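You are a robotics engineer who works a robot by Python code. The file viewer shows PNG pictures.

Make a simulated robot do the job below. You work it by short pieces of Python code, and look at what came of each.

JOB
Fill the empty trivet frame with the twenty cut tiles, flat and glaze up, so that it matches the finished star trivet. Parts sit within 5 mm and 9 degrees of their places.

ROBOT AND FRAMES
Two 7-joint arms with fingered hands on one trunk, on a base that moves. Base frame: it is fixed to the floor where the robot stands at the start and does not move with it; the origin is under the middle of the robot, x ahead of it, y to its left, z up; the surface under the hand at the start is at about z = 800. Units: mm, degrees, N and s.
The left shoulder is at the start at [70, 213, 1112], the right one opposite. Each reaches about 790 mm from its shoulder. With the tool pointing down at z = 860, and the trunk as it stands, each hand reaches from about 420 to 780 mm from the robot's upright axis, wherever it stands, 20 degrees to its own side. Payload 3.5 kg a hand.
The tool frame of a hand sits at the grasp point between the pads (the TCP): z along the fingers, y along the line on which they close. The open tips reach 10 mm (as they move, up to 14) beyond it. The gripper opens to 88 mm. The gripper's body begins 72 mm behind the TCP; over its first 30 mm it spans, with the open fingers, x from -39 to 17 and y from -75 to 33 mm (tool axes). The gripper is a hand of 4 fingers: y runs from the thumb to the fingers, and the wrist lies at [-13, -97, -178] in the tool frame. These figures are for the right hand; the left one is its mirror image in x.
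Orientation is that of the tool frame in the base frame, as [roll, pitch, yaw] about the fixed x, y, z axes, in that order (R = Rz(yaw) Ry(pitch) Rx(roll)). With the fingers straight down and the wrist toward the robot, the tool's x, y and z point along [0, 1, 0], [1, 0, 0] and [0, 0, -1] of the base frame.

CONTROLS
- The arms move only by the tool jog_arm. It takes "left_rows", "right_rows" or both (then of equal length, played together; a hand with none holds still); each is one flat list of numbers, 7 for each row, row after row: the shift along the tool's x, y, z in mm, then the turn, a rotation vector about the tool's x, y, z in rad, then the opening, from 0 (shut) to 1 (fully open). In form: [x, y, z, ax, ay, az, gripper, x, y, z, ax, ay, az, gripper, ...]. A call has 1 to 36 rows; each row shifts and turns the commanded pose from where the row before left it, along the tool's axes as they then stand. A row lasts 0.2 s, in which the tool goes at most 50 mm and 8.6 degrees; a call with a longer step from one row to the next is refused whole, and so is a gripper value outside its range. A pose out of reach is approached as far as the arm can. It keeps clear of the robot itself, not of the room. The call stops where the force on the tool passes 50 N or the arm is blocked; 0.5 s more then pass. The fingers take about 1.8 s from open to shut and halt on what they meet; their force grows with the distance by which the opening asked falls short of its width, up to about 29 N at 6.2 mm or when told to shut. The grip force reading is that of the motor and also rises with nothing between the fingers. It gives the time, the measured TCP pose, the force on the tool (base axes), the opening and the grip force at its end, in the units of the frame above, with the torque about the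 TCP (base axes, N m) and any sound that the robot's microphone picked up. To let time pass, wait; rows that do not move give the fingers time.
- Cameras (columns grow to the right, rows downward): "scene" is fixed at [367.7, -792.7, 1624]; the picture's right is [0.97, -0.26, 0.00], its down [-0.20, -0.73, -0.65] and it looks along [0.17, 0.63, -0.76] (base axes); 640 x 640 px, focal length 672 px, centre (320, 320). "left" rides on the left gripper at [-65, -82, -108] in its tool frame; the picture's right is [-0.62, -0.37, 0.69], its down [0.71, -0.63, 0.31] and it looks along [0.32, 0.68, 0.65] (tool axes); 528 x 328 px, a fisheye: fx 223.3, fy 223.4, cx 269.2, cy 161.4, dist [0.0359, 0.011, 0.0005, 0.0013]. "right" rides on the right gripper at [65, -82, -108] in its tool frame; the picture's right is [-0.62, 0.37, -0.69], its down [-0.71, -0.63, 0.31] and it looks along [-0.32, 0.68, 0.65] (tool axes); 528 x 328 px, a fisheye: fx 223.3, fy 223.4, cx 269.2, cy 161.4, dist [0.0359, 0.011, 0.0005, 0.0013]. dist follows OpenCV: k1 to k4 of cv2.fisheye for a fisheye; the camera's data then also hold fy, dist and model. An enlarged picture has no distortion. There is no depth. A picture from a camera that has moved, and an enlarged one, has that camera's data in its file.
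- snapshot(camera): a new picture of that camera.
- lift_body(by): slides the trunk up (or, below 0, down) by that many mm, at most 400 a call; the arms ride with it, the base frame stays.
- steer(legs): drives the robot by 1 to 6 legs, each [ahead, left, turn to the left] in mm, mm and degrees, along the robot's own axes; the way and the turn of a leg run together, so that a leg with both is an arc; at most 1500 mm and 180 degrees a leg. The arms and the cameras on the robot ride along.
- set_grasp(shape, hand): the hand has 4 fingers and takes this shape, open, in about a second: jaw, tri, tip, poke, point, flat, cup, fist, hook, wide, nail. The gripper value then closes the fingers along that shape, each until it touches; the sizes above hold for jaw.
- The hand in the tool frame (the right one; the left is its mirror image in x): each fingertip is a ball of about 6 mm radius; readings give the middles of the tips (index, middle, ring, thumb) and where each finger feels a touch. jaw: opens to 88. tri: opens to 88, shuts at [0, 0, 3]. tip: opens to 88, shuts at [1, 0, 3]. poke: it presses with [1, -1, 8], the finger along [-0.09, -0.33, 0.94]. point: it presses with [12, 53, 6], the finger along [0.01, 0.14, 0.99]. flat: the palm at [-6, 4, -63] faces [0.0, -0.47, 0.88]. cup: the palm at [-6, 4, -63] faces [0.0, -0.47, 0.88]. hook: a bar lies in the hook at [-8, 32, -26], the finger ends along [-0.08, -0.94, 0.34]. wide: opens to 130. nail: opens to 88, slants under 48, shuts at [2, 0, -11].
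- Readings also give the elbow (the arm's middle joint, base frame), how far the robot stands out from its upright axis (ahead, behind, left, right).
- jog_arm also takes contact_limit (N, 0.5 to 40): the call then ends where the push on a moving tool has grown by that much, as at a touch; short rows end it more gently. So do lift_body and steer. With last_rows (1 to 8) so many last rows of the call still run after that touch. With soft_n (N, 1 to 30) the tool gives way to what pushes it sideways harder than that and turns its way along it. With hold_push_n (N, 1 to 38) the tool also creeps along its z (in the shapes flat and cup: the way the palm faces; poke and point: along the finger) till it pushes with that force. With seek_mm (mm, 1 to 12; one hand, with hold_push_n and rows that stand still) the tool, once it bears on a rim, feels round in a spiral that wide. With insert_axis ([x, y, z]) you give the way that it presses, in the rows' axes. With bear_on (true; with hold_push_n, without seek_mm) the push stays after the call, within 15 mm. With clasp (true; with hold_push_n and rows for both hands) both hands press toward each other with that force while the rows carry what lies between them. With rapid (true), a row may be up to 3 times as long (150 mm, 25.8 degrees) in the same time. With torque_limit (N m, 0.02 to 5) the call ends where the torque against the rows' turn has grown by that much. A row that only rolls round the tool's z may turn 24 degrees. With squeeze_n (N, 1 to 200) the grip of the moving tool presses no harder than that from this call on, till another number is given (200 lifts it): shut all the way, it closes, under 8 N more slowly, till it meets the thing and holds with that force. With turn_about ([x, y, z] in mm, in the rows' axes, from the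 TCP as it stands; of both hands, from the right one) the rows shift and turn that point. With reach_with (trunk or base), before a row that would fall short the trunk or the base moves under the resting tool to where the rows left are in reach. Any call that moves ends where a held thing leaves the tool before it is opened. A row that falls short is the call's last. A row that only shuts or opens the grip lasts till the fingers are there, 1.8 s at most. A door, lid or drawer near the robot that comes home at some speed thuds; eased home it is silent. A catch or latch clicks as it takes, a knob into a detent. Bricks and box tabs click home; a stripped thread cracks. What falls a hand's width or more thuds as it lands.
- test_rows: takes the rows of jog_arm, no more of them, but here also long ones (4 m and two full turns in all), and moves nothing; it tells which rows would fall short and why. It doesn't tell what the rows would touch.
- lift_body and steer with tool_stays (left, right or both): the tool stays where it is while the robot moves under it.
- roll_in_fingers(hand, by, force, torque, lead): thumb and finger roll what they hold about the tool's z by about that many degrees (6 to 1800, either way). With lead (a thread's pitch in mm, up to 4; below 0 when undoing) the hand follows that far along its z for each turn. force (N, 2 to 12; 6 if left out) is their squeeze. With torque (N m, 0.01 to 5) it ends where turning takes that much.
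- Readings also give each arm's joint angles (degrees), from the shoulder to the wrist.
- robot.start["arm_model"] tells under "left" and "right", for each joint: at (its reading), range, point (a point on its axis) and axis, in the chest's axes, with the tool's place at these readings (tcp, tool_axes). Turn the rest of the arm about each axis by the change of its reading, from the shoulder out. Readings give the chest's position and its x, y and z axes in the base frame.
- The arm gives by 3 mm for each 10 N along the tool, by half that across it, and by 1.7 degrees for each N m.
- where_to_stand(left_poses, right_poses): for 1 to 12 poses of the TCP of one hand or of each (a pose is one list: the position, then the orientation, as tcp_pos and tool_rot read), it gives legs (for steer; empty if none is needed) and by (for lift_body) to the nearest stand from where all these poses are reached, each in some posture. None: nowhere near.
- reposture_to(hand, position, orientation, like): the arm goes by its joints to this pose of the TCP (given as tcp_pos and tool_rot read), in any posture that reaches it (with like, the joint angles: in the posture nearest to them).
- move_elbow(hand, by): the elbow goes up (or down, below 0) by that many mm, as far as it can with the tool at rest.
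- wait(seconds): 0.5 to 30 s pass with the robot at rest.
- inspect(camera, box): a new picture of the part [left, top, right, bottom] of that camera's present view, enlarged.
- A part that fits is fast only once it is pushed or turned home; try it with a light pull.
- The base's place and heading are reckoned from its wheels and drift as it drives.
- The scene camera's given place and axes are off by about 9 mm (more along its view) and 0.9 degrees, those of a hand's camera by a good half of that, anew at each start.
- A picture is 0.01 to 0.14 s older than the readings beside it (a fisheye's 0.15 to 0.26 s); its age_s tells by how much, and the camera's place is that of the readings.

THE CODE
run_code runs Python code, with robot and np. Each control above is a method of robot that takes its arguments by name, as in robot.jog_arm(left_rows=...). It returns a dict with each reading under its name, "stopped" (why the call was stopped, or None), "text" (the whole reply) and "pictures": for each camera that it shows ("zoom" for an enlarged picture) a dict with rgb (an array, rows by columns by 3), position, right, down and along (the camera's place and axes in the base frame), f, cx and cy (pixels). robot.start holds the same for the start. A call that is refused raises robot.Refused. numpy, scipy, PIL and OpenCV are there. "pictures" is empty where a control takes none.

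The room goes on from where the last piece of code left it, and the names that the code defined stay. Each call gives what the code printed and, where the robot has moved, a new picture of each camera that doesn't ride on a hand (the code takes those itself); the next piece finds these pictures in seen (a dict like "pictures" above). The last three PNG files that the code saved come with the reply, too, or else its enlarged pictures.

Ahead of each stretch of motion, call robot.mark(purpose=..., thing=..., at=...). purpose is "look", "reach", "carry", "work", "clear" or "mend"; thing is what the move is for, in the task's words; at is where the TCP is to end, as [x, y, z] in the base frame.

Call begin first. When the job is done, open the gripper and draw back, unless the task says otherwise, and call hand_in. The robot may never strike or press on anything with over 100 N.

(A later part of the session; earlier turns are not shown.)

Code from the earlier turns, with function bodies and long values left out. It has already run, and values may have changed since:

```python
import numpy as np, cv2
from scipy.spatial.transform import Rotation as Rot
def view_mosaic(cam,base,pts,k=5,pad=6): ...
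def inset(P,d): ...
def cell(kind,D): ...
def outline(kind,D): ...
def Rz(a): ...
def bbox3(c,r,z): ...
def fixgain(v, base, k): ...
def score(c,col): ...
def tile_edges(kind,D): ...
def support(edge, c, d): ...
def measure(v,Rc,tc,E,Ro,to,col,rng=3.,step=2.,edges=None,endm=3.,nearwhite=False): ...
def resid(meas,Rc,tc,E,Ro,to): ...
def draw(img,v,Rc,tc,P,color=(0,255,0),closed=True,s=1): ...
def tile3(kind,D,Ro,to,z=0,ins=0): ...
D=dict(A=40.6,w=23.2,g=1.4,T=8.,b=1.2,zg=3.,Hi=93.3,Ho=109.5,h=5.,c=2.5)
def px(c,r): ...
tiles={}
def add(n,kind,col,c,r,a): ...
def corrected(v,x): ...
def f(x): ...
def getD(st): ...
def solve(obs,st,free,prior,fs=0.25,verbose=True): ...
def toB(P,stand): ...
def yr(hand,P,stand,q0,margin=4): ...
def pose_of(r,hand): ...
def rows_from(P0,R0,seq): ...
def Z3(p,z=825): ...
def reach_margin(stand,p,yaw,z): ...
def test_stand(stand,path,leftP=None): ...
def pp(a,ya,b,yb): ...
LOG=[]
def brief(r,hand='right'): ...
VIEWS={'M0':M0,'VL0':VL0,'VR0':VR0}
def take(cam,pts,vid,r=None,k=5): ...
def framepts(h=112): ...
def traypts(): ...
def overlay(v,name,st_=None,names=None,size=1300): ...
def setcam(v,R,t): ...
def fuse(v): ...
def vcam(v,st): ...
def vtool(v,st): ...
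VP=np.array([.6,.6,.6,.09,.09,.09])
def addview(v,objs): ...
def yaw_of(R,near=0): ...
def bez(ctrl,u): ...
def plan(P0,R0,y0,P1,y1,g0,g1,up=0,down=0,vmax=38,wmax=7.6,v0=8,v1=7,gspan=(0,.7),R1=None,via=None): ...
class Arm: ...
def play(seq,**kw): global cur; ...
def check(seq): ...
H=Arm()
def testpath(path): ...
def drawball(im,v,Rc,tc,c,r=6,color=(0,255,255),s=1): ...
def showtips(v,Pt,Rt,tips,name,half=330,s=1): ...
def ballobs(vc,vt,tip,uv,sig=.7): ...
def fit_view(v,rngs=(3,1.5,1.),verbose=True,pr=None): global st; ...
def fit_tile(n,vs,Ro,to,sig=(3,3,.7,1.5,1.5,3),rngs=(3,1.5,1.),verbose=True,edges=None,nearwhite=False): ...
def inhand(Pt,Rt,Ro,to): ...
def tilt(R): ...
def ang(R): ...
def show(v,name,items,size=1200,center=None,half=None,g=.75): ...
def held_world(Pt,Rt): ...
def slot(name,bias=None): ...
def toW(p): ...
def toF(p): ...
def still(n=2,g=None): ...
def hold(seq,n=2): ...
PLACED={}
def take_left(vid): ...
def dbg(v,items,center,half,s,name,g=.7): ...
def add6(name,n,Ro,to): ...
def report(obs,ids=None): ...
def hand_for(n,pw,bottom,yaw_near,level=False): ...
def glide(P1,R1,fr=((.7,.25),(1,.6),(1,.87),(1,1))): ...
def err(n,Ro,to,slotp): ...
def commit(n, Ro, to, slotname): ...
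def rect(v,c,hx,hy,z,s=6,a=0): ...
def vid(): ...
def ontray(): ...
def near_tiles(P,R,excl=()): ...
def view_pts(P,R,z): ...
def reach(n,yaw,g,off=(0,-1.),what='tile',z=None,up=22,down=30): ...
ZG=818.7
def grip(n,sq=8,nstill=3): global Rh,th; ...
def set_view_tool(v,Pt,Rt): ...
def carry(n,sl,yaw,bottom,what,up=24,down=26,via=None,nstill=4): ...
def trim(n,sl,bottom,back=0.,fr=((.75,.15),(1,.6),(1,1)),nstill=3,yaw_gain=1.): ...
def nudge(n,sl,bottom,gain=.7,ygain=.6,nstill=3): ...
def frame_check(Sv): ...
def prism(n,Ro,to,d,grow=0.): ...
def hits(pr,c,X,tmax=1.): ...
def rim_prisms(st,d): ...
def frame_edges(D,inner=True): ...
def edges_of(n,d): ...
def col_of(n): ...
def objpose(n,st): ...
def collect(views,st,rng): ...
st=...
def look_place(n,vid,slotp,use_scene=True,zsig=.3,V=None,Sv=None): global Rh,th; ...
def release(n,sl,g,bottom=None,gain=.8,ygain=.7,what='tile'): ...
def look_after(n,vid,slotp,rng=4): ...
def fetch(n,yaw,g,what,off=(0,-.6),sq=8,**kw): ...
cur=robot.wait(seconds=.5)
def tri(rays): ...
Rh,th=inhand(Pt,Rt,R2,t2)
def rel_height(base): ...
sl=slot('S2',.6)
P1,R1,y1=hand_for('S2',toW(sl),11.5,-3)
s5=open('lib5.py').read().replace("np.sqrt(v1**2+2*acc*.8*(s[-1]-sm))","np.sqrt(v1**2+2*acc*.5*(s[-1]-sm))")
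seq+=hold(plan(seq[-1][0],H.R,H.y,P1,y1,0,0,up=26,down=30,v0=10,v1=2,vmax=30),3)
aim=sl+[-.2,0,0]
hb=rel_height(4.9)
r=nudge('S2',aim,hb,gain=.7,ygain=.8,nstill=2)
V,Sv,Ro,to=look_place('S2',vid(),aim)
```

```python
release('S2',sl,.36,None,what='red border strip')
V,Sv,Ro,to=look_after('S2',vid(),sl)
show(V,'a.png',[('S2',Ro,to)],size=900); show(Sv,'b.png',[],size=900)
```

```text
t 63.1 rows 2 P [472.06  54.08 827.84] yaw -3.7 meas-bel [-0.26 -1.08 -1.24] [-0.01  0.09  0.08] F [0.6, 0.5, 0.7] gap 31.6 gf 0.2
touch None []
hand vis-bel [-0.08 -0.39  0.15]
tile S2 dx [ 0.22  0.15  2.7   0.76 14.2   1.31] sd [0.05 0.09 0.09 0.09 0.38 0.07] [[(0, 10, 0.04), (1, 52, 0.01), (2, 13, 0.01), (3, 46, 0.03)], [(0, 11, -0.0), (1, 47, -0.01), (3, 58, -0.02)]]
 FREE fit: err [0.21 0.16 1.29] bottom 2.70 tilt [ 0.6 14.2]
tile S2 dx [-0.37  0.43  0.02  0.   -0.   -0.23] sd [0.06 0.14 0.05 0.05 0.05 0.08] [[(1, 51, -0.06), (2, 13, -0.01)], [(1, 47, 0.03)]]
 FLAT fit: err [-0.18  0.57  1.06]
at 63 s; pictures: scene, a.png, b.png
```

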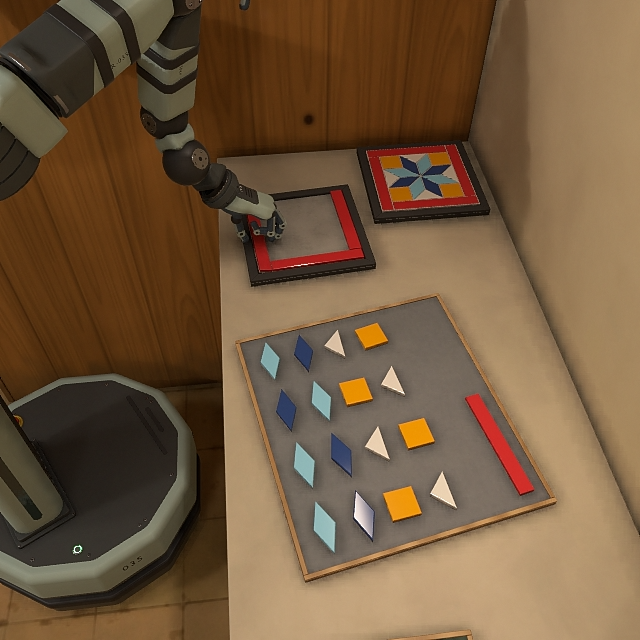

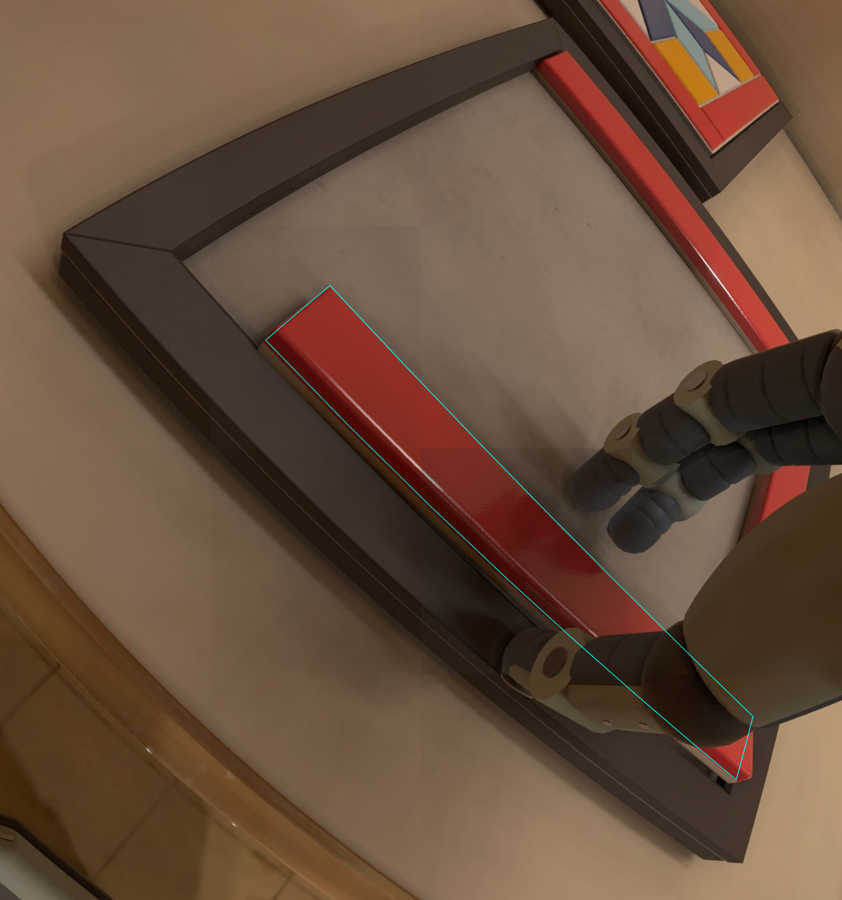

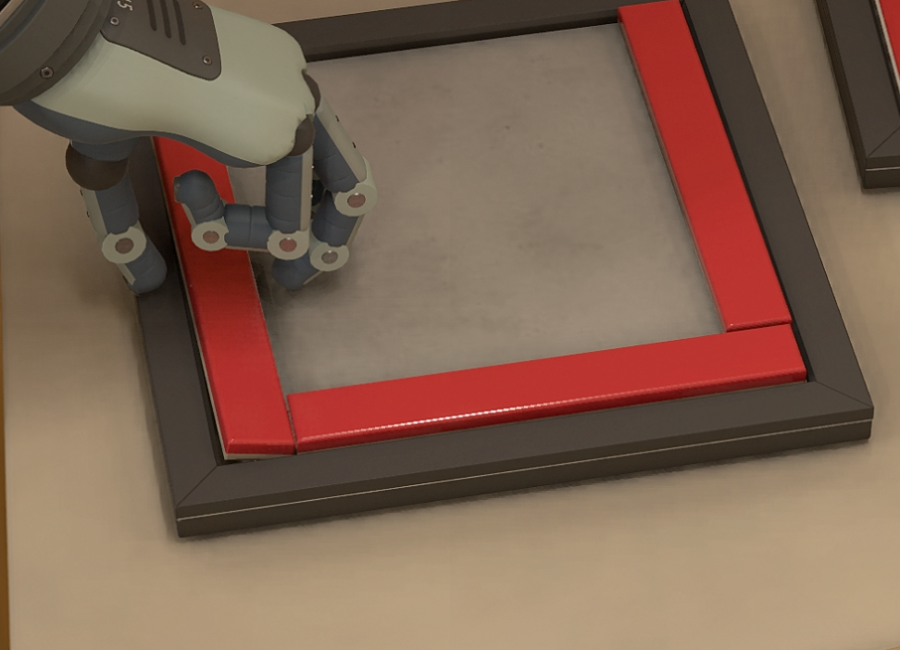

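```python
def Fp(u,v,z): return np.r_[toW(np.array([u,v,0.]))[:2],z]
def inF(P): return toF(np.r_[P[:2],0])[:2]
print(inF(H.P),H.P[2])
z=H.P[2]+.6; u0=inF(H.P)[0]; R=H.R.copy()
robot.mark(purpose='mend',thing='red border strip resting on the rim',at=[float(a) for a in Fp(-72,30,z)])
r=play([(Fp(u,v,z),R,.36) for u,v in((u0-.5,-2),(u0-.5,13),(u0,25),(u0+1.5,30))])
r=play([(Fp(u,30,z),R,.36) for u in(-76.5,-74.8,-73.3,-72,-72,-72)],contact_limit=4); print(r.get('right_touch'))
V,Sv,Ro,to=look_after('S2',vid(),sl)
print(inF(H.P))
show(V,'a.png',[('S2',Ro,to)],size=900); show(Sv,'b.png',[],size=900)
```

```text
[-79.91 -12.61] 827.991814713142
t 64.2 rows 4 P [475.63  96.16 828.59] yaw -3.7 meas-bel [-0.73 -0.46 -0.29] [-0.09  0.09  0.08] F [0.7, 0.3, -0.8] gap 31.7 gf 0.0
t 65.6 rows 6 P [482.03  95.84 828.59] yaw -3.7 meas-bel [ 0.07 -1.74 -0.49] [0.01 0.08 0.08] F [-0.1, 0.1, -0.3] gap 31.7 gf 0.0
None
hand vis-bel [ 0.54 -1.31 -0.5 ]
tile S2 dx [ 0.14 -0.23  0.14  0.26  0.13 -0.17] sd [0.07 0.11 0.1  0.09 0.83 0.07] [[(0, 13, 0.04), (1, 35, 0.01), (2, 13, 0.03), (3, 6, 0.89)], [(1, 60, 0.02), (2, 8, -0.03)]]
 FREE fit: err [ 0.15 -0.22 -0.17] bottom 0.14 tilt [0.26 0.13]
tile S2 dx [ 0.05  0.02  0.01  0.04 -0.   -0.09] sd [0.05 0.12 0.05 0.04 0.05 0.07] [[(0, 13, 0.12), (1, 35, -0.05), (2, 13, 0.14)], [(1, 60, 0.05), (2, 7, -0.35)]]
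 FLAT fit: err [ 0.2  -0.21 -0.26]
[-71.39  28.72]
at 66 s; pictures: scene, a.png, b.png
```

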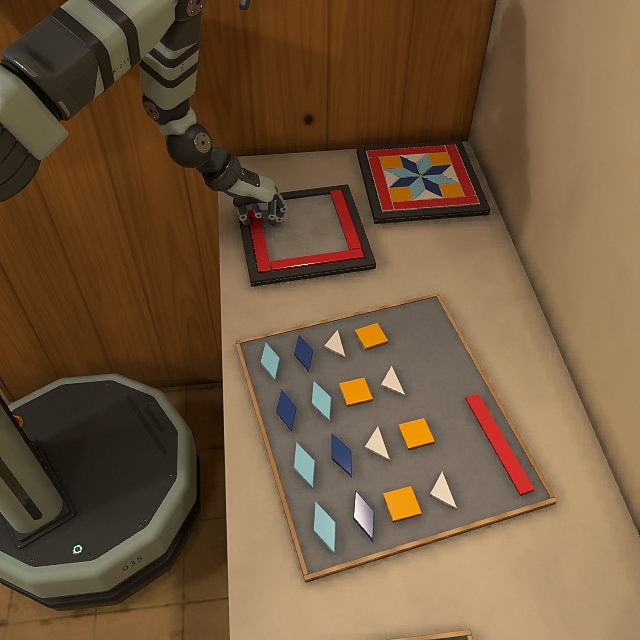

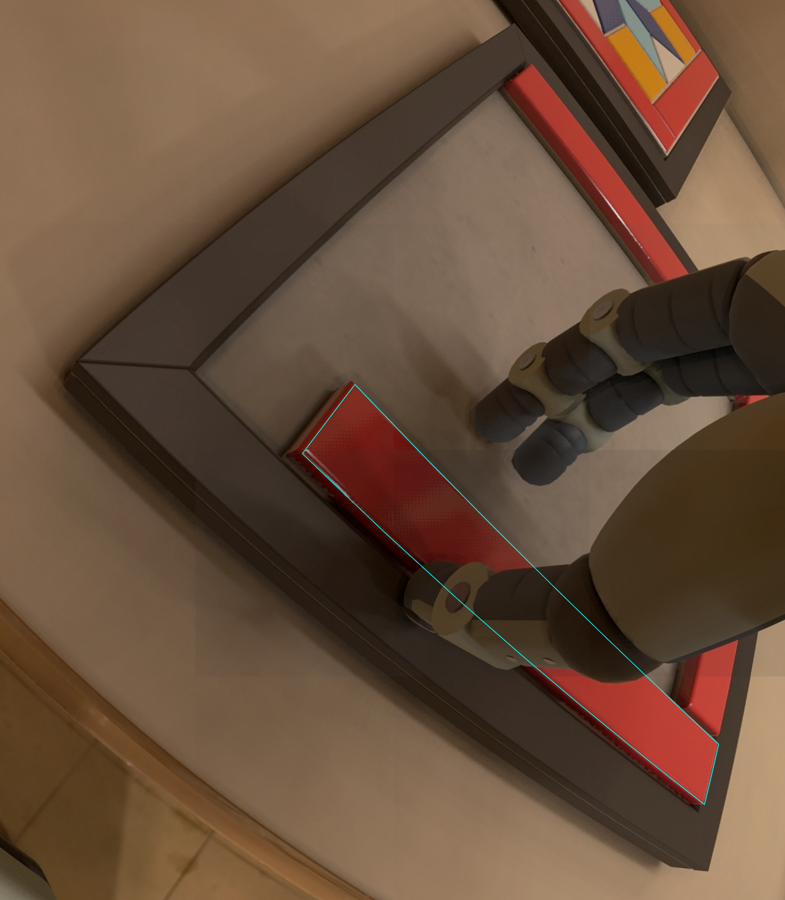

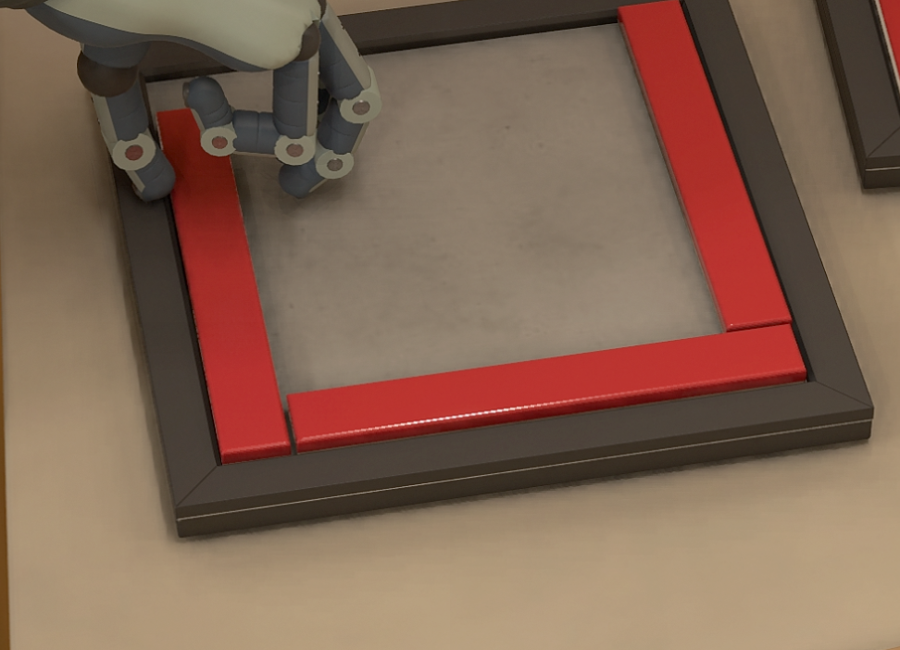

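```python
commit('S2',Ro,to,'S2')
ZP=816.8
def grip(n,sq=8,nstill=3):
    global Rh,th
    G,R,yaw=H.goal; G=np.r_[G[:2],ZP]
    r=play([(G,R,H.g)]+[(G,R,0.)]*(nstill),squeeze_n=sq); print('tips',r['right_fingertips'],'touch',r.get('right_touch'),'Fmean',r.get('right_mean force'))
    if r['right_gripper_force']<sq*.75: r=play(still(2)); print('tips',r['right_fingertips'],'touch',r.get('right_touch'))
    V=take('right',view_pts(H.P,H.R,816),'R'+vid()); addview(V,near_tiles(H.P,H.R,[n]))
    Pt,Rt=fit_view(V,rngs=(2.5,1.2,.8),verbose=False)
    npt=sum(len(d) for _,_,m in V.get('obs',[]) for _,d,_ in m)
    print('vis-bel',Pt-H.P,'points',npt)
    Ro,to=fit_tile(n,[V],*objpose(n,st),sig=(2,2,.2 if npt>80 else .8,1,1,4),rngs=(4,2,.8)); print('moved',to[:2]-st[n][:2],'%.2f'%(ang(Ro)-st[n][2]),'tilt',tilt(Ro))
    Rh,th=inhand(Pt,Rt,Ro,to); print('IN HAND',th,'turn %.2f'%((ang(Ro)-yaw_of(Rt))%360))
    return V,Ro,to
def fetch(n,yaw,g,what,off=(0,-.6),sq=8,**kw):
    V=reach(n,yaw,g,off=off,what=what,**kw)
    if V is None: return False
    e=inhand(H.P,H.R,*objpose(n,st))[1]
    if cur['stopped'] or np.abs(e[:2]-off).max()>3.2 or abs(H.P[2]-ZG)>1.8: print('CHECK the pick'); show(V,'a.png',V['objs'],size=1000); return False
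    V,Ro,to=grip(n,sq); H.thz=th[2]; H.pickV=(V,Ro,to); show(V,'b.png',[(n,Ro,to)]+V['objs'],size=800)
    return cur['right_gripper_force']>sq*.6 and not cur['stopped'] and th[2]<1.7
ok=fetch('S4',st['S4'][2]-90,.36,'red border strip'); print(ok)
```

```text
t 70.9 rows 26 P [ 714.86 -413.95  818.7 ] yaw 4.5 meas-bel [ 1.24 -1.35 -1.2 ] [-0.    0.    0.19] F [-0.5, 0.1, 3.4] gap 31.8 gf 0.0
touch [None, None, None, [2.8, -26.1, 10.6]]
R37 169 mad 0.03 out 0.00
view R37 [-0.01 -0.13  0.14  0.02  0.02  0.02] sd [0.09 0.1  0.11 0.08 0.12 0.06] {'Q3': 51, 'S4': 118}
vis-bel [ 0.85 -1.66 -0.4 ] [0.1  0.02 0.27]
tile in tool [ 1.72 -1.31  1.5 ] z 818.3006656310732
t 72.4 rows 4 P [ 714.86 -413.95  816.8 ] yaw 4.5 meas-bel [1.24 0.65 1.6 ] [ 0.09  0.11 -0.21] F [-1.7, -0.1, 6.6] gap 16.9 gf 8.1
tips [[7.2, 12.5, 3.2], [-6.6, 12.7, 3.2], [-20.3, -5.9, -48.1], [-0.5, -17.4, 2.2]] touch [[6.3, 10.3, 6.3], [-7.4, 8.1, 3.3], None, [1.5, -16.9, 5.9]] Fmean [-1.59, -0.53, 6.54]
vis-bel [0.9  0.22 2.1 ] points 48
tile S4 dx [-1.91  0.04  0.26  0.05 -0.27  0.33] sd [0.25 0.17 0.38 0.31 0.64 0.24] [[(0, 13, -0.0), (1, 53, -0.01), (2, 13, -0.01), (3, 48, -0.02)]]
moved [-1.91  0.04] 0.33 tilt [ 0.05 -0.27]
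IN HAND [ 0.03 -3.41  1.84] turn 90.53
False
at 72 s; pictures: scene, b.png
```

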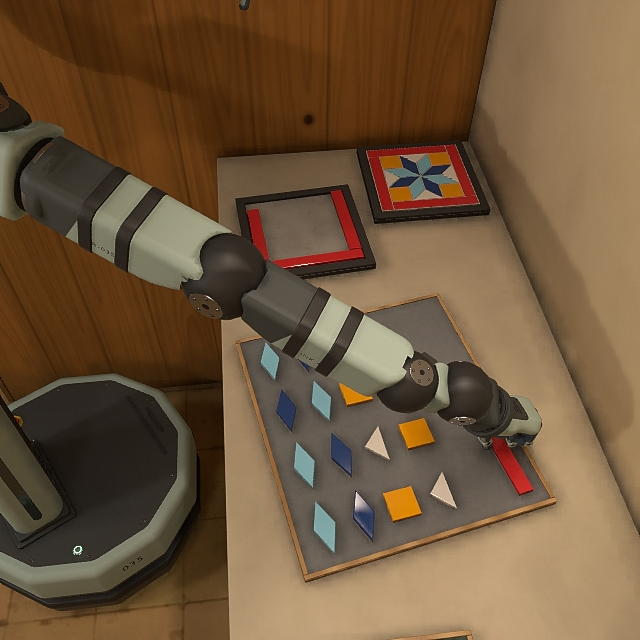

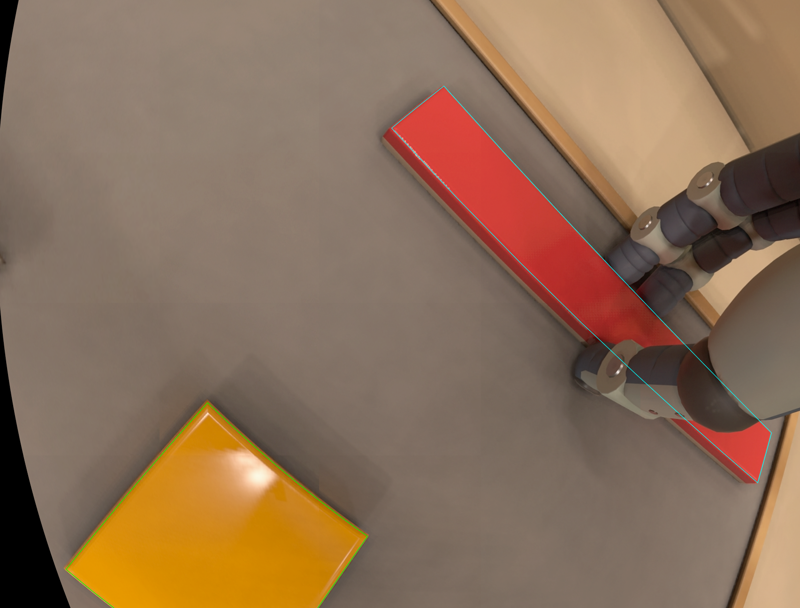

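```python
def look_held(n,zsig=.8):
    global Rh,th
    V=take('right',view_pts(H.P,H.R,820),'R'+vid()); addview(V,near_tiles(H.P,H.R,[n]))
    Pt,Rt=vtool(V,st); V['held']=[(n,Rt@Rh,Pt+Rt@th)]
    Pt,Rt=fit_view(V,rngs=(2.5,1.2,.8),verbose=False); print('vis-bel',Pt-H.P)
    Ro,to=fit_tile(n,[V],Rt@Rh,Pt+Rt@th,sig=(2,2,zsig,3,3,3),rngs=(3,1.5,.8)); Rh,th=inhand(Pt,Rt,Ro,to)
    print('IN HAND',th,'turn %.2f'%((ang(Ro)-yaw_of(Rt))%360),'tilt',tilt(Ro),'clear %.1f'%(to[2]-st['top'][0]))
    return V,Ro,to
robot.mark(purpose='carry',thing='red border strip',at=[545.,142.,828.])
P0=H.P.copy(); r=play([(P0+[0,0,dz],H.R,0.) for dz in(3,7,9,9,9)]); print(r['right_fingertips'],r.get('right_touch'))
V,Ro,to=look_held('S4'); show(V,'a.png',[('S4',Ro,to)],size=800)
```

```text
t 73.9 rows 5 P [ 714.86 -413.95  825.8 ] yaw 4.5 meas-bel [-0.36  0.85 -3.3 ] [ 0.19  0.11 -0.31] F [0.5, -0.9, -0.3] gap 15.9 gf 8.2
[[7.2, 12.5, 3.2], [-6.6, 12.7, 3.2], [-20.4, -4.3, -55.4], [-0.8, -16.8, 2.9]] [[6.9, 8.2, 2.0], [-7.2, 8.7, 3.4], None, [-1.5, -13.1, 1.9]]
vis-bel [-0.01 -0.23 -2.52]
tile S4 dx [0.72 0.24 0.68 0.29 0.11 0.07] sd [0.3  0.19 0.45 0.35 0.84 0.29] [[(0, 13, -0.01), (1, 53, -0.01), (2, 13, -0.08), (3, 49, -0.02)]]
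IN HAND [ 0.22 -2.68  1.16] turn 90.60 tilt [ 0.34 -0.08] clear 5.3
at 74 s; pictures: scene, a.png
```

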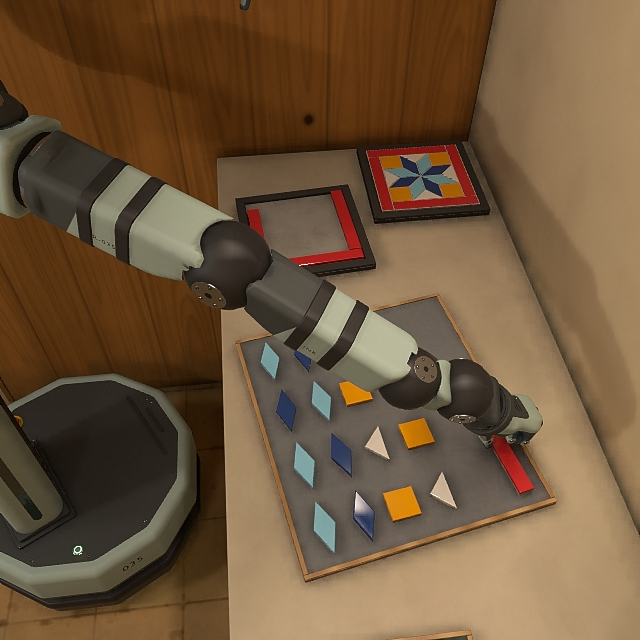

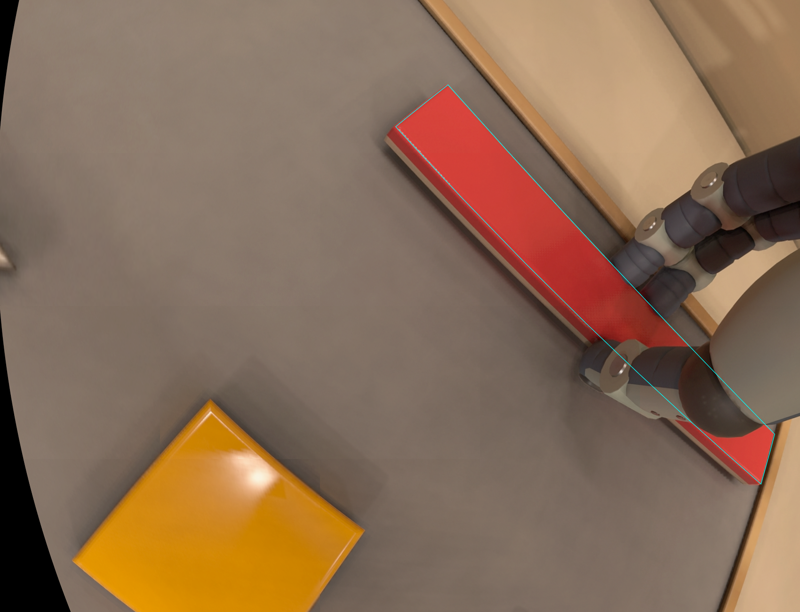

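```python
H.P,H.R=vtool(V,st); H.y=yaw_of(H.R,H.y); H.thz=th[2]
def carry(n,sl,yaw,bottom,what,up=24,down=24,via=None,nstill=3,vmax=34,v0=5):
    pw=toW(sl); P1,R1,y1=hand_for(n,pw,bottom,yaw)
    robot.mark(purpose='carry',thing=what,at=[float(P1[0]),float(P1[1]),float(P1[2]-1)])
    seq=plan(H.P,H.R,H.y,P1,y1,0,0,up=up,down=down,v0=v0,v1=2,via=via,vmax=vmax); seq=hold(seq,nstill)
    c=check(seq)
    if 'every row' not in c: print(c); return None
    r=play(seq); print('touch',r.get('right_touch'),'q',r['right_joint angles'],'elbow',r['right_elbow'])
    return r
sl=slot('S1',0); aim=np.array([-10.8,79.1,sl[2]]); print(sl)
r=carry('S4',aim,87,10.5,'red border strip')
if r and not r['stopped']:
    V,Sv,Ro,to=look_place('S4',vid(),aim)
    show(V,'a.png',[('S4',Ro,to),'frame']+list(PLACED),size=1000)
```

```text
[-11.    79.25 180.  ]
t 79.1 rows 26 P [546.02 144.43 832.5 ] yaw 86.5 meas-bel [-0.52  2.17  0.1 ] [-0.09  0.11  0.31] F [-0.9, -0.2, -0.8] gap 14.6 gf 8.3
touch [[8.5, 8.6, 3.8], [-6.5, 8.4, 3.7], None, [-0.9, -11.9, 2.4]] q [106.6, 5.9, 3.7, 83.2, -29.3, -7.8, -61.4] elbow [436.7, -49.4, 1258.7]
tile S4 dx [-0.2   0.26 -0.09 -1.49  0.18  0.75] sd [0.14 0.19 0.27 0.63 0.26 0.19] [[(0, 13, -0.01), (1, 52, 0.01), (2, 6, 0.02), (3, 45, 0.02)]]
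R40 203 mad 0.07 out 0.00
view R40 [ 0.47 -0.22 -0.4   0.08  0.05 -0.26] sd [0.1  0.22 0.19 0.11 0.09 0.07] {'frame': 51, 'S1': 50, 'S2': 102}
hand [545.83 146.01 831.91] vis-bel [-0.2   1.58 -0.58] [-0.01  0.2   0.01]
 HAND CAM: err [-0.49  1.82  0.74] bottom 9.82 tilt [-1.25  0.57] in hand [ 0.43 -2.43  1.25] turn 91.34
tile S4 dx [-0.32  0.23  0.    0.05 -0.    0.35] sd [0.15 0.09 0.05 0.1  0.1  0.15] [[(1, 64, -0.07), (2, 9, 0.0), (3, 62, -0.42)]]
 SCENE: err [-0.82  2.03  1.09]
at 79 s; pictures: scene, a.png
```

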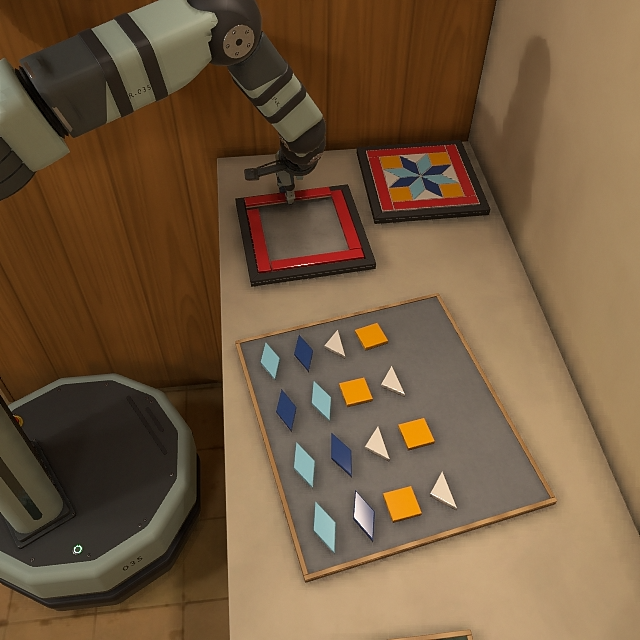

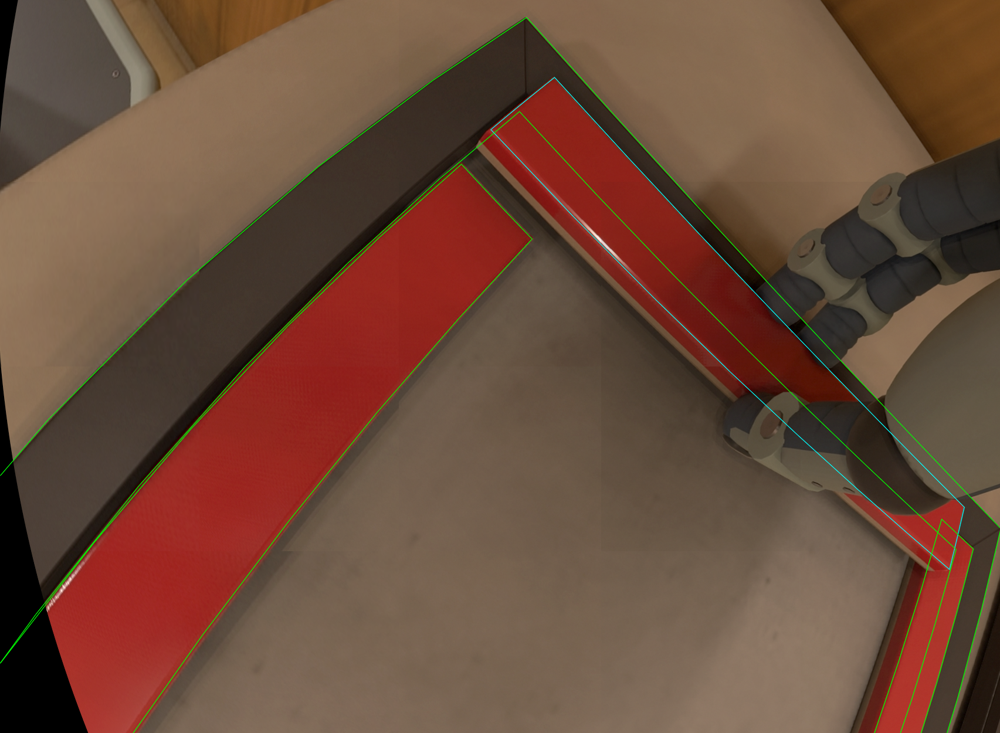

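```python
def refine(vs,rngs=(1.2,.8),sig=(.4,.4,.4),verbose=True):
    global st
    old={n:st[n].copy() for n in PLACED}; free=list(PLACED)+['v_'+v['id'] for v in vs if v['cam']!='scene']
    pr={n:(old[n],np.array(sig)*[1,1,1 if tiles[n]['kind']=='S' else 2.5]) for n in PLACED}
    for v in vs:
        if v['cam']!='scene': pr['v_'+v['id']]=(np.zeros(6),VP*1.5 if v['cam']=='right' else np.array([3,3,3,.3,.3,.3]))
    for rng in rngs:
        ob=collect(vs,st,rng); st,sd=solve(ob,st,free,pr,fs=.2,verbose=verbose and rng==rngs[-1])
    for v in vs: v['obs']=[o for o in ob if o[0] is v]
    ch={n:(st[n]-old[n]).round(2) for n in PLACED if np.abs((st[n]-old[n])*[1,1,.6]).max()>.25}
    if ch: print('  updated',ch)
def look_place(n,vid,slotp,zsig=.3,V=None,Sv=None):
    global Rh,th
    if V is None:
        V=take('right',np.vstack([framepts(),bbox3(H.P,30,H.P[2])]),'R'+vid); addview(V,['frame','model']+list(PLACED))
    if Sv is None: Sv=take('scene',np.vstack([framepts(),framepts(90)+[0,0,18]]),'S'+vid)
    Sv['objs']=['frame']+list(PLACED)
    th_=np.r_[th[:2],H.thz]
    for it in range(2):
        Pt,Rt=vtool(V,st)
        Ro,to=fit_tile(n,[V],Rt@Rh,Pt+Rt@th_,sig=(1.5,1.5,zsig,2,2,3),rngs=(3,1.5,.8),verbose=it==1)
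        V['held']=Sv['held']=[(n,Ro,to)]; Rh2,th2=inhand(Pt,Rt,Ro,to)
        if it==0: fit_view(V,rngs=(3.,1.5),verbose=False)
        else: refine([V,Sv])
    Pt,Rt=vtool(V,st); Rh,th=Rh2,th2; Ro,to=Rt@Rh,Pt+Rt@th
    print('hand',Pt,'vis-bel',Pt-H.P,Rot.from_matrix(Rt@H.R.T).as_rotvec(degrees=True),'v',st['v_'+V['id']])
    print(' HAND CAM: err',err(n,Ro,to,slotp),'bottom %.2f'%(to[2]-8-st['floor'][0]),'tilt',tilt(Ro),'in hand',th,'turn %.2f'%((ang(Ro)-yaw_of(Rt))%360))
    R2,t2=fit_tile(n,[Sv],Ro,to,sig=(1,1,.05,.1,.1,1.5),rngs=(1.5,.8))
    print(' SCENE: err',err(n,R2,t2,slotp))
    print(' gaps',gaps(n,toF(np.r_[to[:2],ang(Ro)])))
    H.P,H.R=Pt,Rt; H.y=yaw_of(Rt,H.y)
    return V,Sv,Ro,to
def polyF(n,p): return outline(tiles[n]['kind'],D)@Rz(p[2])[:2,:2].T+p[:2]
def sep(Pa,Pb):
    best=-1e9
    for A_,B_ in((Pa,Pb),(Pb,Pa)):
        e=np.roll(A_,-1,0)-A_; e/=np.linalg.norm(e,axis=1,keepdims=True); N=np.c_[e[:,1],-e[:,0]]
        best=max(best,((B_@N.T).min(0)-(N*A_).sum(1)).max())
    return best
def gaps(n,p,lim=4):
    P=polyF(n,p); out={}
    for m in PLACED:
        if m!=n:
            s=sep(P,polyF(m,toF(st[m])))
            if s<lim: out[m]=round(float(s),1)
    for nm,s in(('far',D['Hi']-P[:,0].max()),('near',D['Hi']+P[:,0].min()),('left',D['Hi']-P[:,1].max()),('right',D['Hi']+P[:,1].min())):
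        if s<lim: out[nm]=round(float(s),1)
    return out
H.P,H.R=LOG[-1][0].copy(),LOG[-1][1].copy()
V,Sv,Ro,to=look_place('S4',vid(),aim,V=V)
for m in PLACED: print(m,err(m,*objpose(m,st),slot(PLACED[m],0)),gaps(m,toF(st[m])))
print('aim gaps',gaps('S4',aim))
report(V['obs']+Sv['obs'])
show(Sv,'a.png',[('S4',Ro,to),'frame']+list(PLACED),size=1000)
```

```text
tile S4 dx [ 0.02 -0.04 -0.02 -0.32  0.06  0.03] sd [0.14 0.2  0.28 0.65 0.27 0.19] [[(0, 13, -0.01), (1, 53, 0.0), (2, 6, 0.01), (3, 45, 0.0)]]
Traceback (most recent call last):
  File "code66", line 51, in <module>
    V,Sv,Ro,to=look_place('S4',vid(),aim,V=V)
               ~~~~~~~~~~^^^^^^^^^^^^^^^^^^^^
  File "code66", line 25, in look_place
    else: refine([V,Sv])
          ~~~~~~^^^^^^^^
  File "code66", line 9, in refine
    ob=collect(vs,st,rng); st,sd=solve(ob,st,free,pr,fs=.2,verbose=verbose and rng==rngs[-1])
                                 ~~~~~^^^^^^^^^^^^^^^^^^^^^^^^^^^^^^^^^^^^^^^^^^^^^^^^^^^^^^^
ValueError: need at least one array to concatenate
at 79 s; pictures: 1002_zoom.png, 1003_zoom.png, 1004_zoom.png
```

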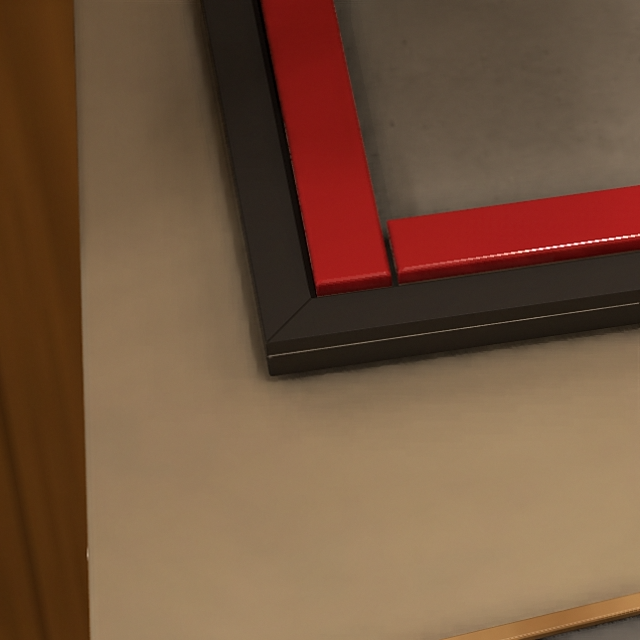

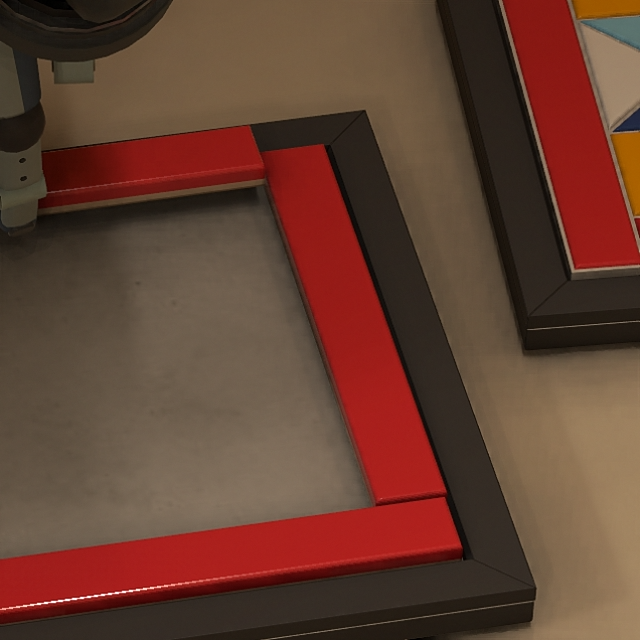

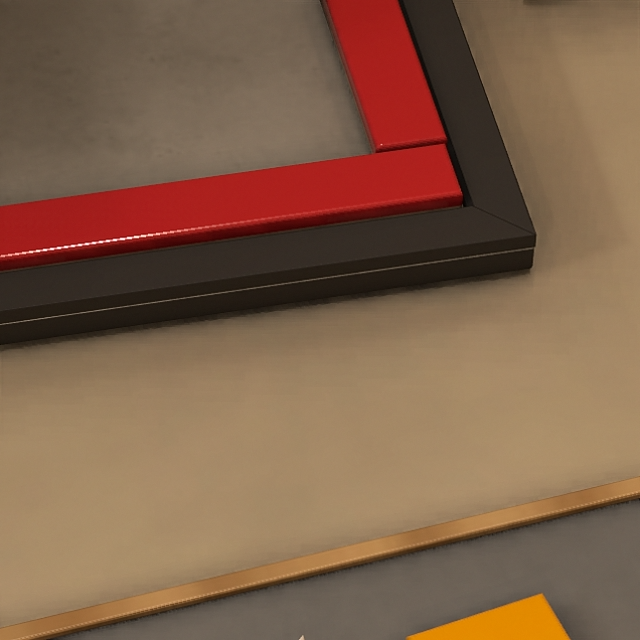

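```python
s3=open('lib3.py').read().replace("r=one(o,s,d,cams); allr.append(r)\n","r=one(o,s,d,cams); allr.append(r)\n            if not deps(o): continue\n"); open('lib3.py','w').write(s3); exec(s3)
H.P,H.R=LOG[-1][0].copy(),LOG[-1][1].copy()
V,Sv,Ro,to=look_place('S4',vid(),aim,V=VIEWS['R40'],Sv=VIEWS['S41'])
for m in PLACED: print(m,err(m,*objpose(m,st),slot(PLACED[m],0)),gaps(m,toF(st[m])))
print('aim gaps',gaps('S4',aim))
report(V['obs']+Sv['obs'])
show(Sv,'a.png',[('S4',Ro,to),'frame']+list(PLACED),size=1000)
```

```text
tile S4 dx [ 0.02 -0.04 -0.02 -0.32  0.06  0.03] sd [0.14 0.2  0.28 0.65 0.27 0.19] [[(0, 13, -0.01), (1, 53, 0.0), (2, 6, 0.01), (3, 45, 0.0)]]
R40 203 mad 0.05 out 0.00
S41 348 mad 0.03 out 0.00
  updated {'S2': array([-0.02,  0.37,  0.09])}
hand [545.75 146.08 831.97] vis-bel [-0.27  1.65 -0.52] [-0.06  0.2   0.01] v [ 0.39 -0.14 -0.34  0.04  0.05 -0.25]
 HAND CAM: err [-0.55  1.85  0.77] bottom 9.96 tilt [-1.63  0.63] in hand [ 0.41 -2.47  1.18] turn 91.36
tile S4 dx [-0.19 -0.13 -0.    0.02 -0.    0.29] sd [0.29 0.09 0.05 0.1  0.1  0.15] [[(1, 64, -0.02), (2, 2, 0.02), (3, 32, -0.59)]]
 SCENE: err [-0.74  1.7   1.06]
 gaps {'S1': 1.7, 'S2': 2.2, 'near': 0.8, 'left': -1.5}
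S1 [0.68 0.78 0.38] {'S3': 1.6, 'far': 0.0, 'left': 0.4}
S3 [0.19 0.25 0.05] {'S1': 1.6, 'S2': 2.0, 'far': 1.0, 'right': 1.4}
S2 [-0.44 -0.43 -0.17] {'S3': 2.0, 'near': 0.6, 'right': 0.8}
aim gaps {'S1': 1.2, 'S2': 1.5, 'near': 1.4, 'left': 1.4}
R40 frame [(4, 'f', 21, 0.01), (5, 'f', 30, 0.03)]
R40 S1 [(0, 'f', 2, -0.13), (1, 'n', 22, -0.07), (3, 'f', 26, -0.04)]
R40 S2 [(1, 'f', 48, -0.1), (2, 'f', 10, 0.0), (3, 'f', 44, -0.06)]
S41 frame [(4, 'f', 65, 0.05), (5, 'f', 4, 0.05), (7, 'n', 57, 0.09)]
S41 S1 [(3, 'f', 70, -0.0)]
S41 S3 [(0, 'f', 10, -0.0), (1, 'f', 62, 0.0)]
S41 S2 [(1, 'f', 70, 0.01), (2, 'f', 10, -0.22)]
at 79 s; pictures: a.png
```

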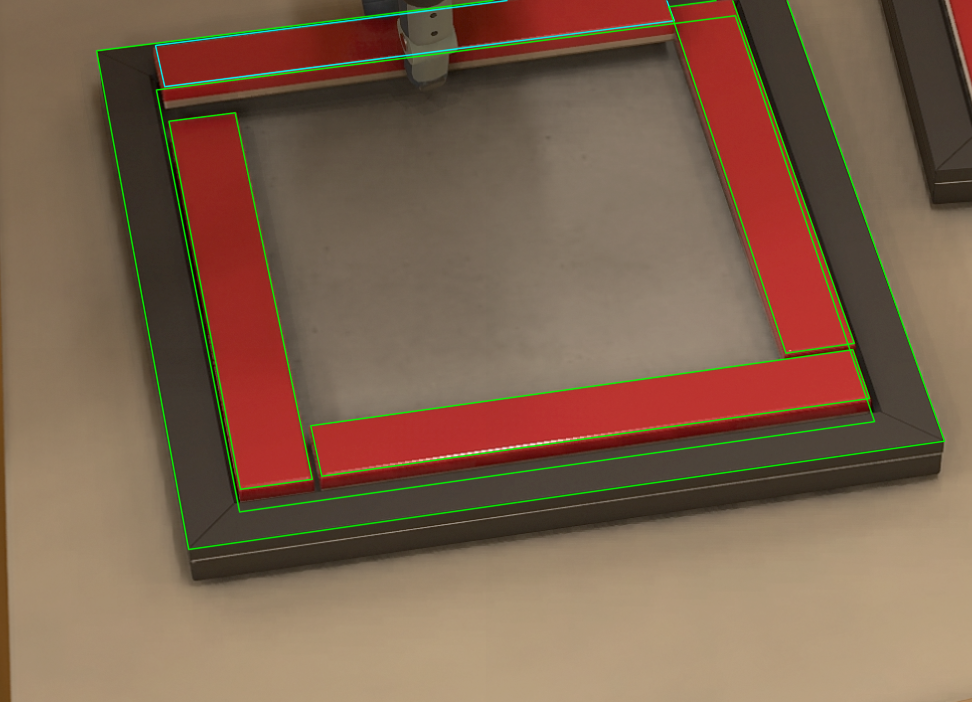

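```python
aim=np.array([-10.85,78.2,180.]); hb=rel_height(4.9); print(hb)
r=trim('S4',aim,8.4,back=.45,fr=((.7,.3),(1,1)),nstill=2)
V,Sv,Ro,to=look_place('S4',vid(),aim)
show(V,'a.png',[('S4',Ro,to),'frame']+list(PLACED),size=500)
```

```text
6.041472717244275
trim [ 0.27 -2.04 -1.56] -0.77
t 80.0 rows 4 P [546.14 143.31 830.42] yaw 85.7 meas-bel [-0.64  1.09  0.78] [-0.11 -0.19 -0.03] F [1.1, 0.4, -1.0] gap 15.3 gf 7.7
tile S4 dx [ 0.01 -0.01 -0.   -0.01 -0.03 -0.07] sd [0.14 0.2  0.28 0.65 0.29 0.2 ] [[(0, 13, -0.01), (1, 53, -0.0), (2, 4, 0.03), (3, 45, -0.0)]]
R43 204 mad 0.02 out 0.00
S43 348 mad 0.03 out 0.00
hand [545.42 144.55 831.23] vis-bel [-0.72  1.24  0.81] [-0.1  -0.11  0.01] v [ 0.35 -0.11 -0.37 -0.03 -0.    0.01]
 HAND CAM: err [-0.77  1.19 -0.07] bottom 9.23 tilt [-1.67  0.32] in hand [ 0.41 -2.48  1.16] turn 91.29
tile S4 dx [-0.01 -0.2   0.    0.04 -0.    0.48] sd [1.   0.1  0.05 0.1  0.1  0.15] [[(1, 64, -0.07), (3, 37, -0.16)]]
 SCENE: err [-0.77  0.99  0.42]
 gaps {'S1': 2.0, 'S2': 1.6, 'near': 0.6, 'left': 1.0}
at 80 s; pictures: scene, a.png
```

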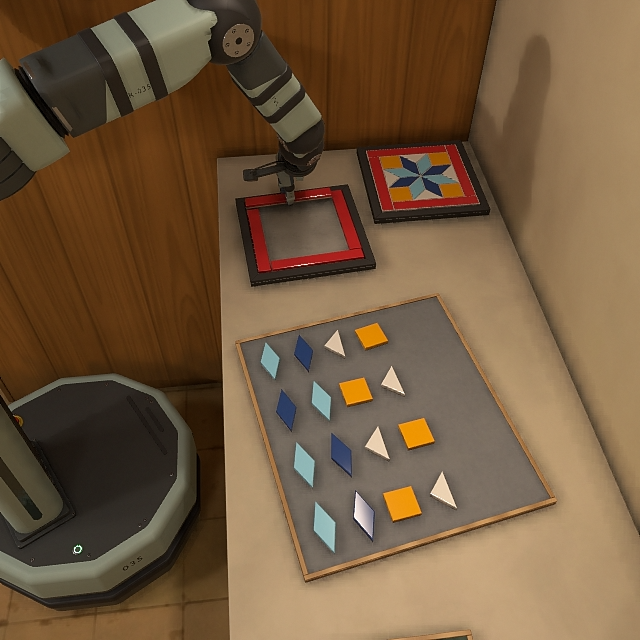

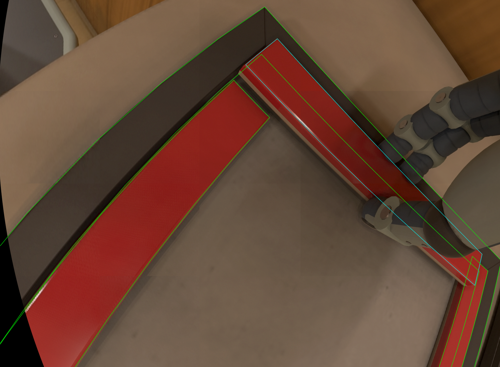

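```python
P1,R1,y1=hand_for('S4',toW(aim),hb,H.y); P1=H.P+(P1-H.P)*[.6,.6,1]
r=play(hold([(H.P+(P1-H.P)*[.5,.5,.55],H.R,0.),(P1,H.R,0.)],2)); print(r.get('right_touch'))
V,Sv,Ro,to=look_place('S4',vid(),aim)
show(V,'a.png',[('S4',Ro,to),'frame']+list(PLACED),size=500)
```

```text
t 81.0 rows 4 P [545.85 143.81 828.04] yaw 85.7 meas-bel [-1.45  1.49 -0.34] [-0.02 -0.18 -0.04] F [-0.5, 0.4, 0.2] gap 15.3 gf 7.8
[[6.4, 7.8, 3.4], [-7.1, 7.6, 3.4], None, [0.0, -13.2, 2.2]]
tile S4 dx [ 0.04 -0.11  0.03  0.98 -1.5  -1.22] sd [0.15 0.19 0.28 0.65 0.32 0.22] [[(0, 13, -0.01), (1, 53, -0.01), (2, 2, -0.01), (3, 46, -0.01)]]
R44 193 mad 0.03 out 0.00
S44 361 mad 0.03 out 0.00
hand [545.35 144.99 828.48] vis-bel [-0.5   1.18  0.44] [-0.07 -0.09 -0.02] v [ 0.84 -0.16  0.47 -0.02  0.05  0.  ]
 HAND CAM: err [-0.83  1.51 -1.32] bottom 6.52 tilt [-0.77 -1.24] in hand [ 0.36 -2.59  1.12] turn 90.06
tile S4 dx [ 0.08 -0.06  0.    0.03 -0.01  0.01] sd [0.12 0.09 0.05 0.1  0.1  0.14] [[(0, 12, 0.01), (1, 64, -0.03), (2, 2, -0.28), (3, 45, -0.05)]]
 SCENE: err [-0.75  1.46 -1.31]
 gaps {'S1': 1.8, 'S2': 3.3, 'near': 0.3, 'left': -1.0}
at 81 s; pictures: scene, a.png
```

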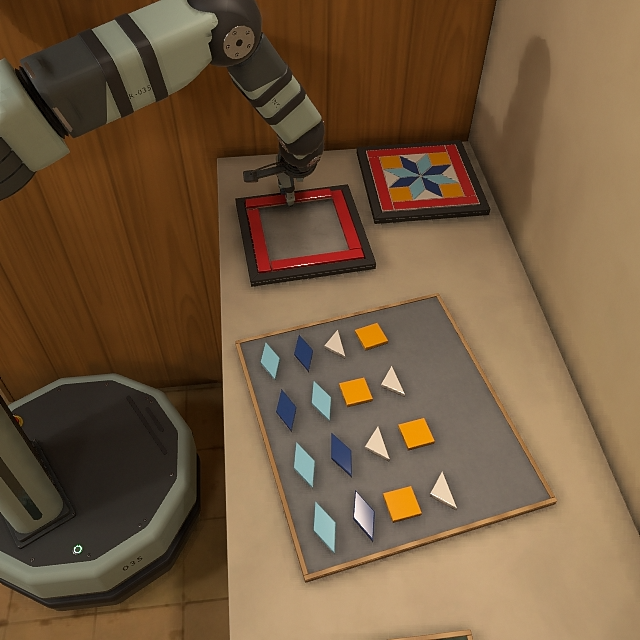

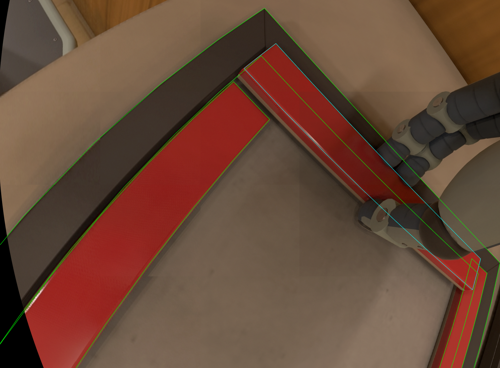

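```python
r=nudge('S4',aim,hb,gain=.95,ygain=.8,nstill=2)
V,Sv,Ro,to=look_place('S4',vid(),aim)
show(V,'a.png',[('S4',Ro,to),'frame']+list(PLACED),size=400)
```

```text
nudge [ 0.66 -1.47 -0.48] 1.06
t 81.8 rows 3 P [546.01 143.52 828.01] yaw 86.8 meas-bel [-0.51 -1.12  0.19] [-0.07 -0.05  0.02] F [0.0, 0.0, -0.5] gap 15.3 gf 8.8
tile S4 dx [-0.07  0.03 -0.01  0.14 -0.21 -0.08] sd [0.15 0.2  0.28 0.66 0.33 0.23] [[(0, 13, -0.0), (1, 50, -0.01), (2, 2, 0.02), (3, 46, -0.0)]]
R45 198 mad 0.03 out 0.00
S45 360 mad 0.03 out 0.00
hand [545.65 142.83 828.43] vis-bel [-0.35 -0.69  0.42] [-0.09 -0.04 -0.02] v [-0.34  0.24  0.34 -0.01 -0.02  0.01]
 HAND CAM: err [-0.43 -0.61 -0.37] bottom 6.43 tilt [-0.57 -1.34] in hand [ 0.43 -2.56  1.17] turn 89.97
tile S4 dx [-0.33  0.02  0.    0.02 -0.01  0.01] sd [0.11 0.08 0.05 0.1  0.1  0.14] [[(0, 13, -0.04), (1, 61, -0.03), (2, 2, -0.33), (3, 49, -0.02)]]
 SCENE: err [-0.76 -0.61 -0.36]
 gaps {'S1': 1.6, 'S2': 0.2, 'near': 0.9, 'left': 2.4}
at 82 s; pictures: scene, a.png
```

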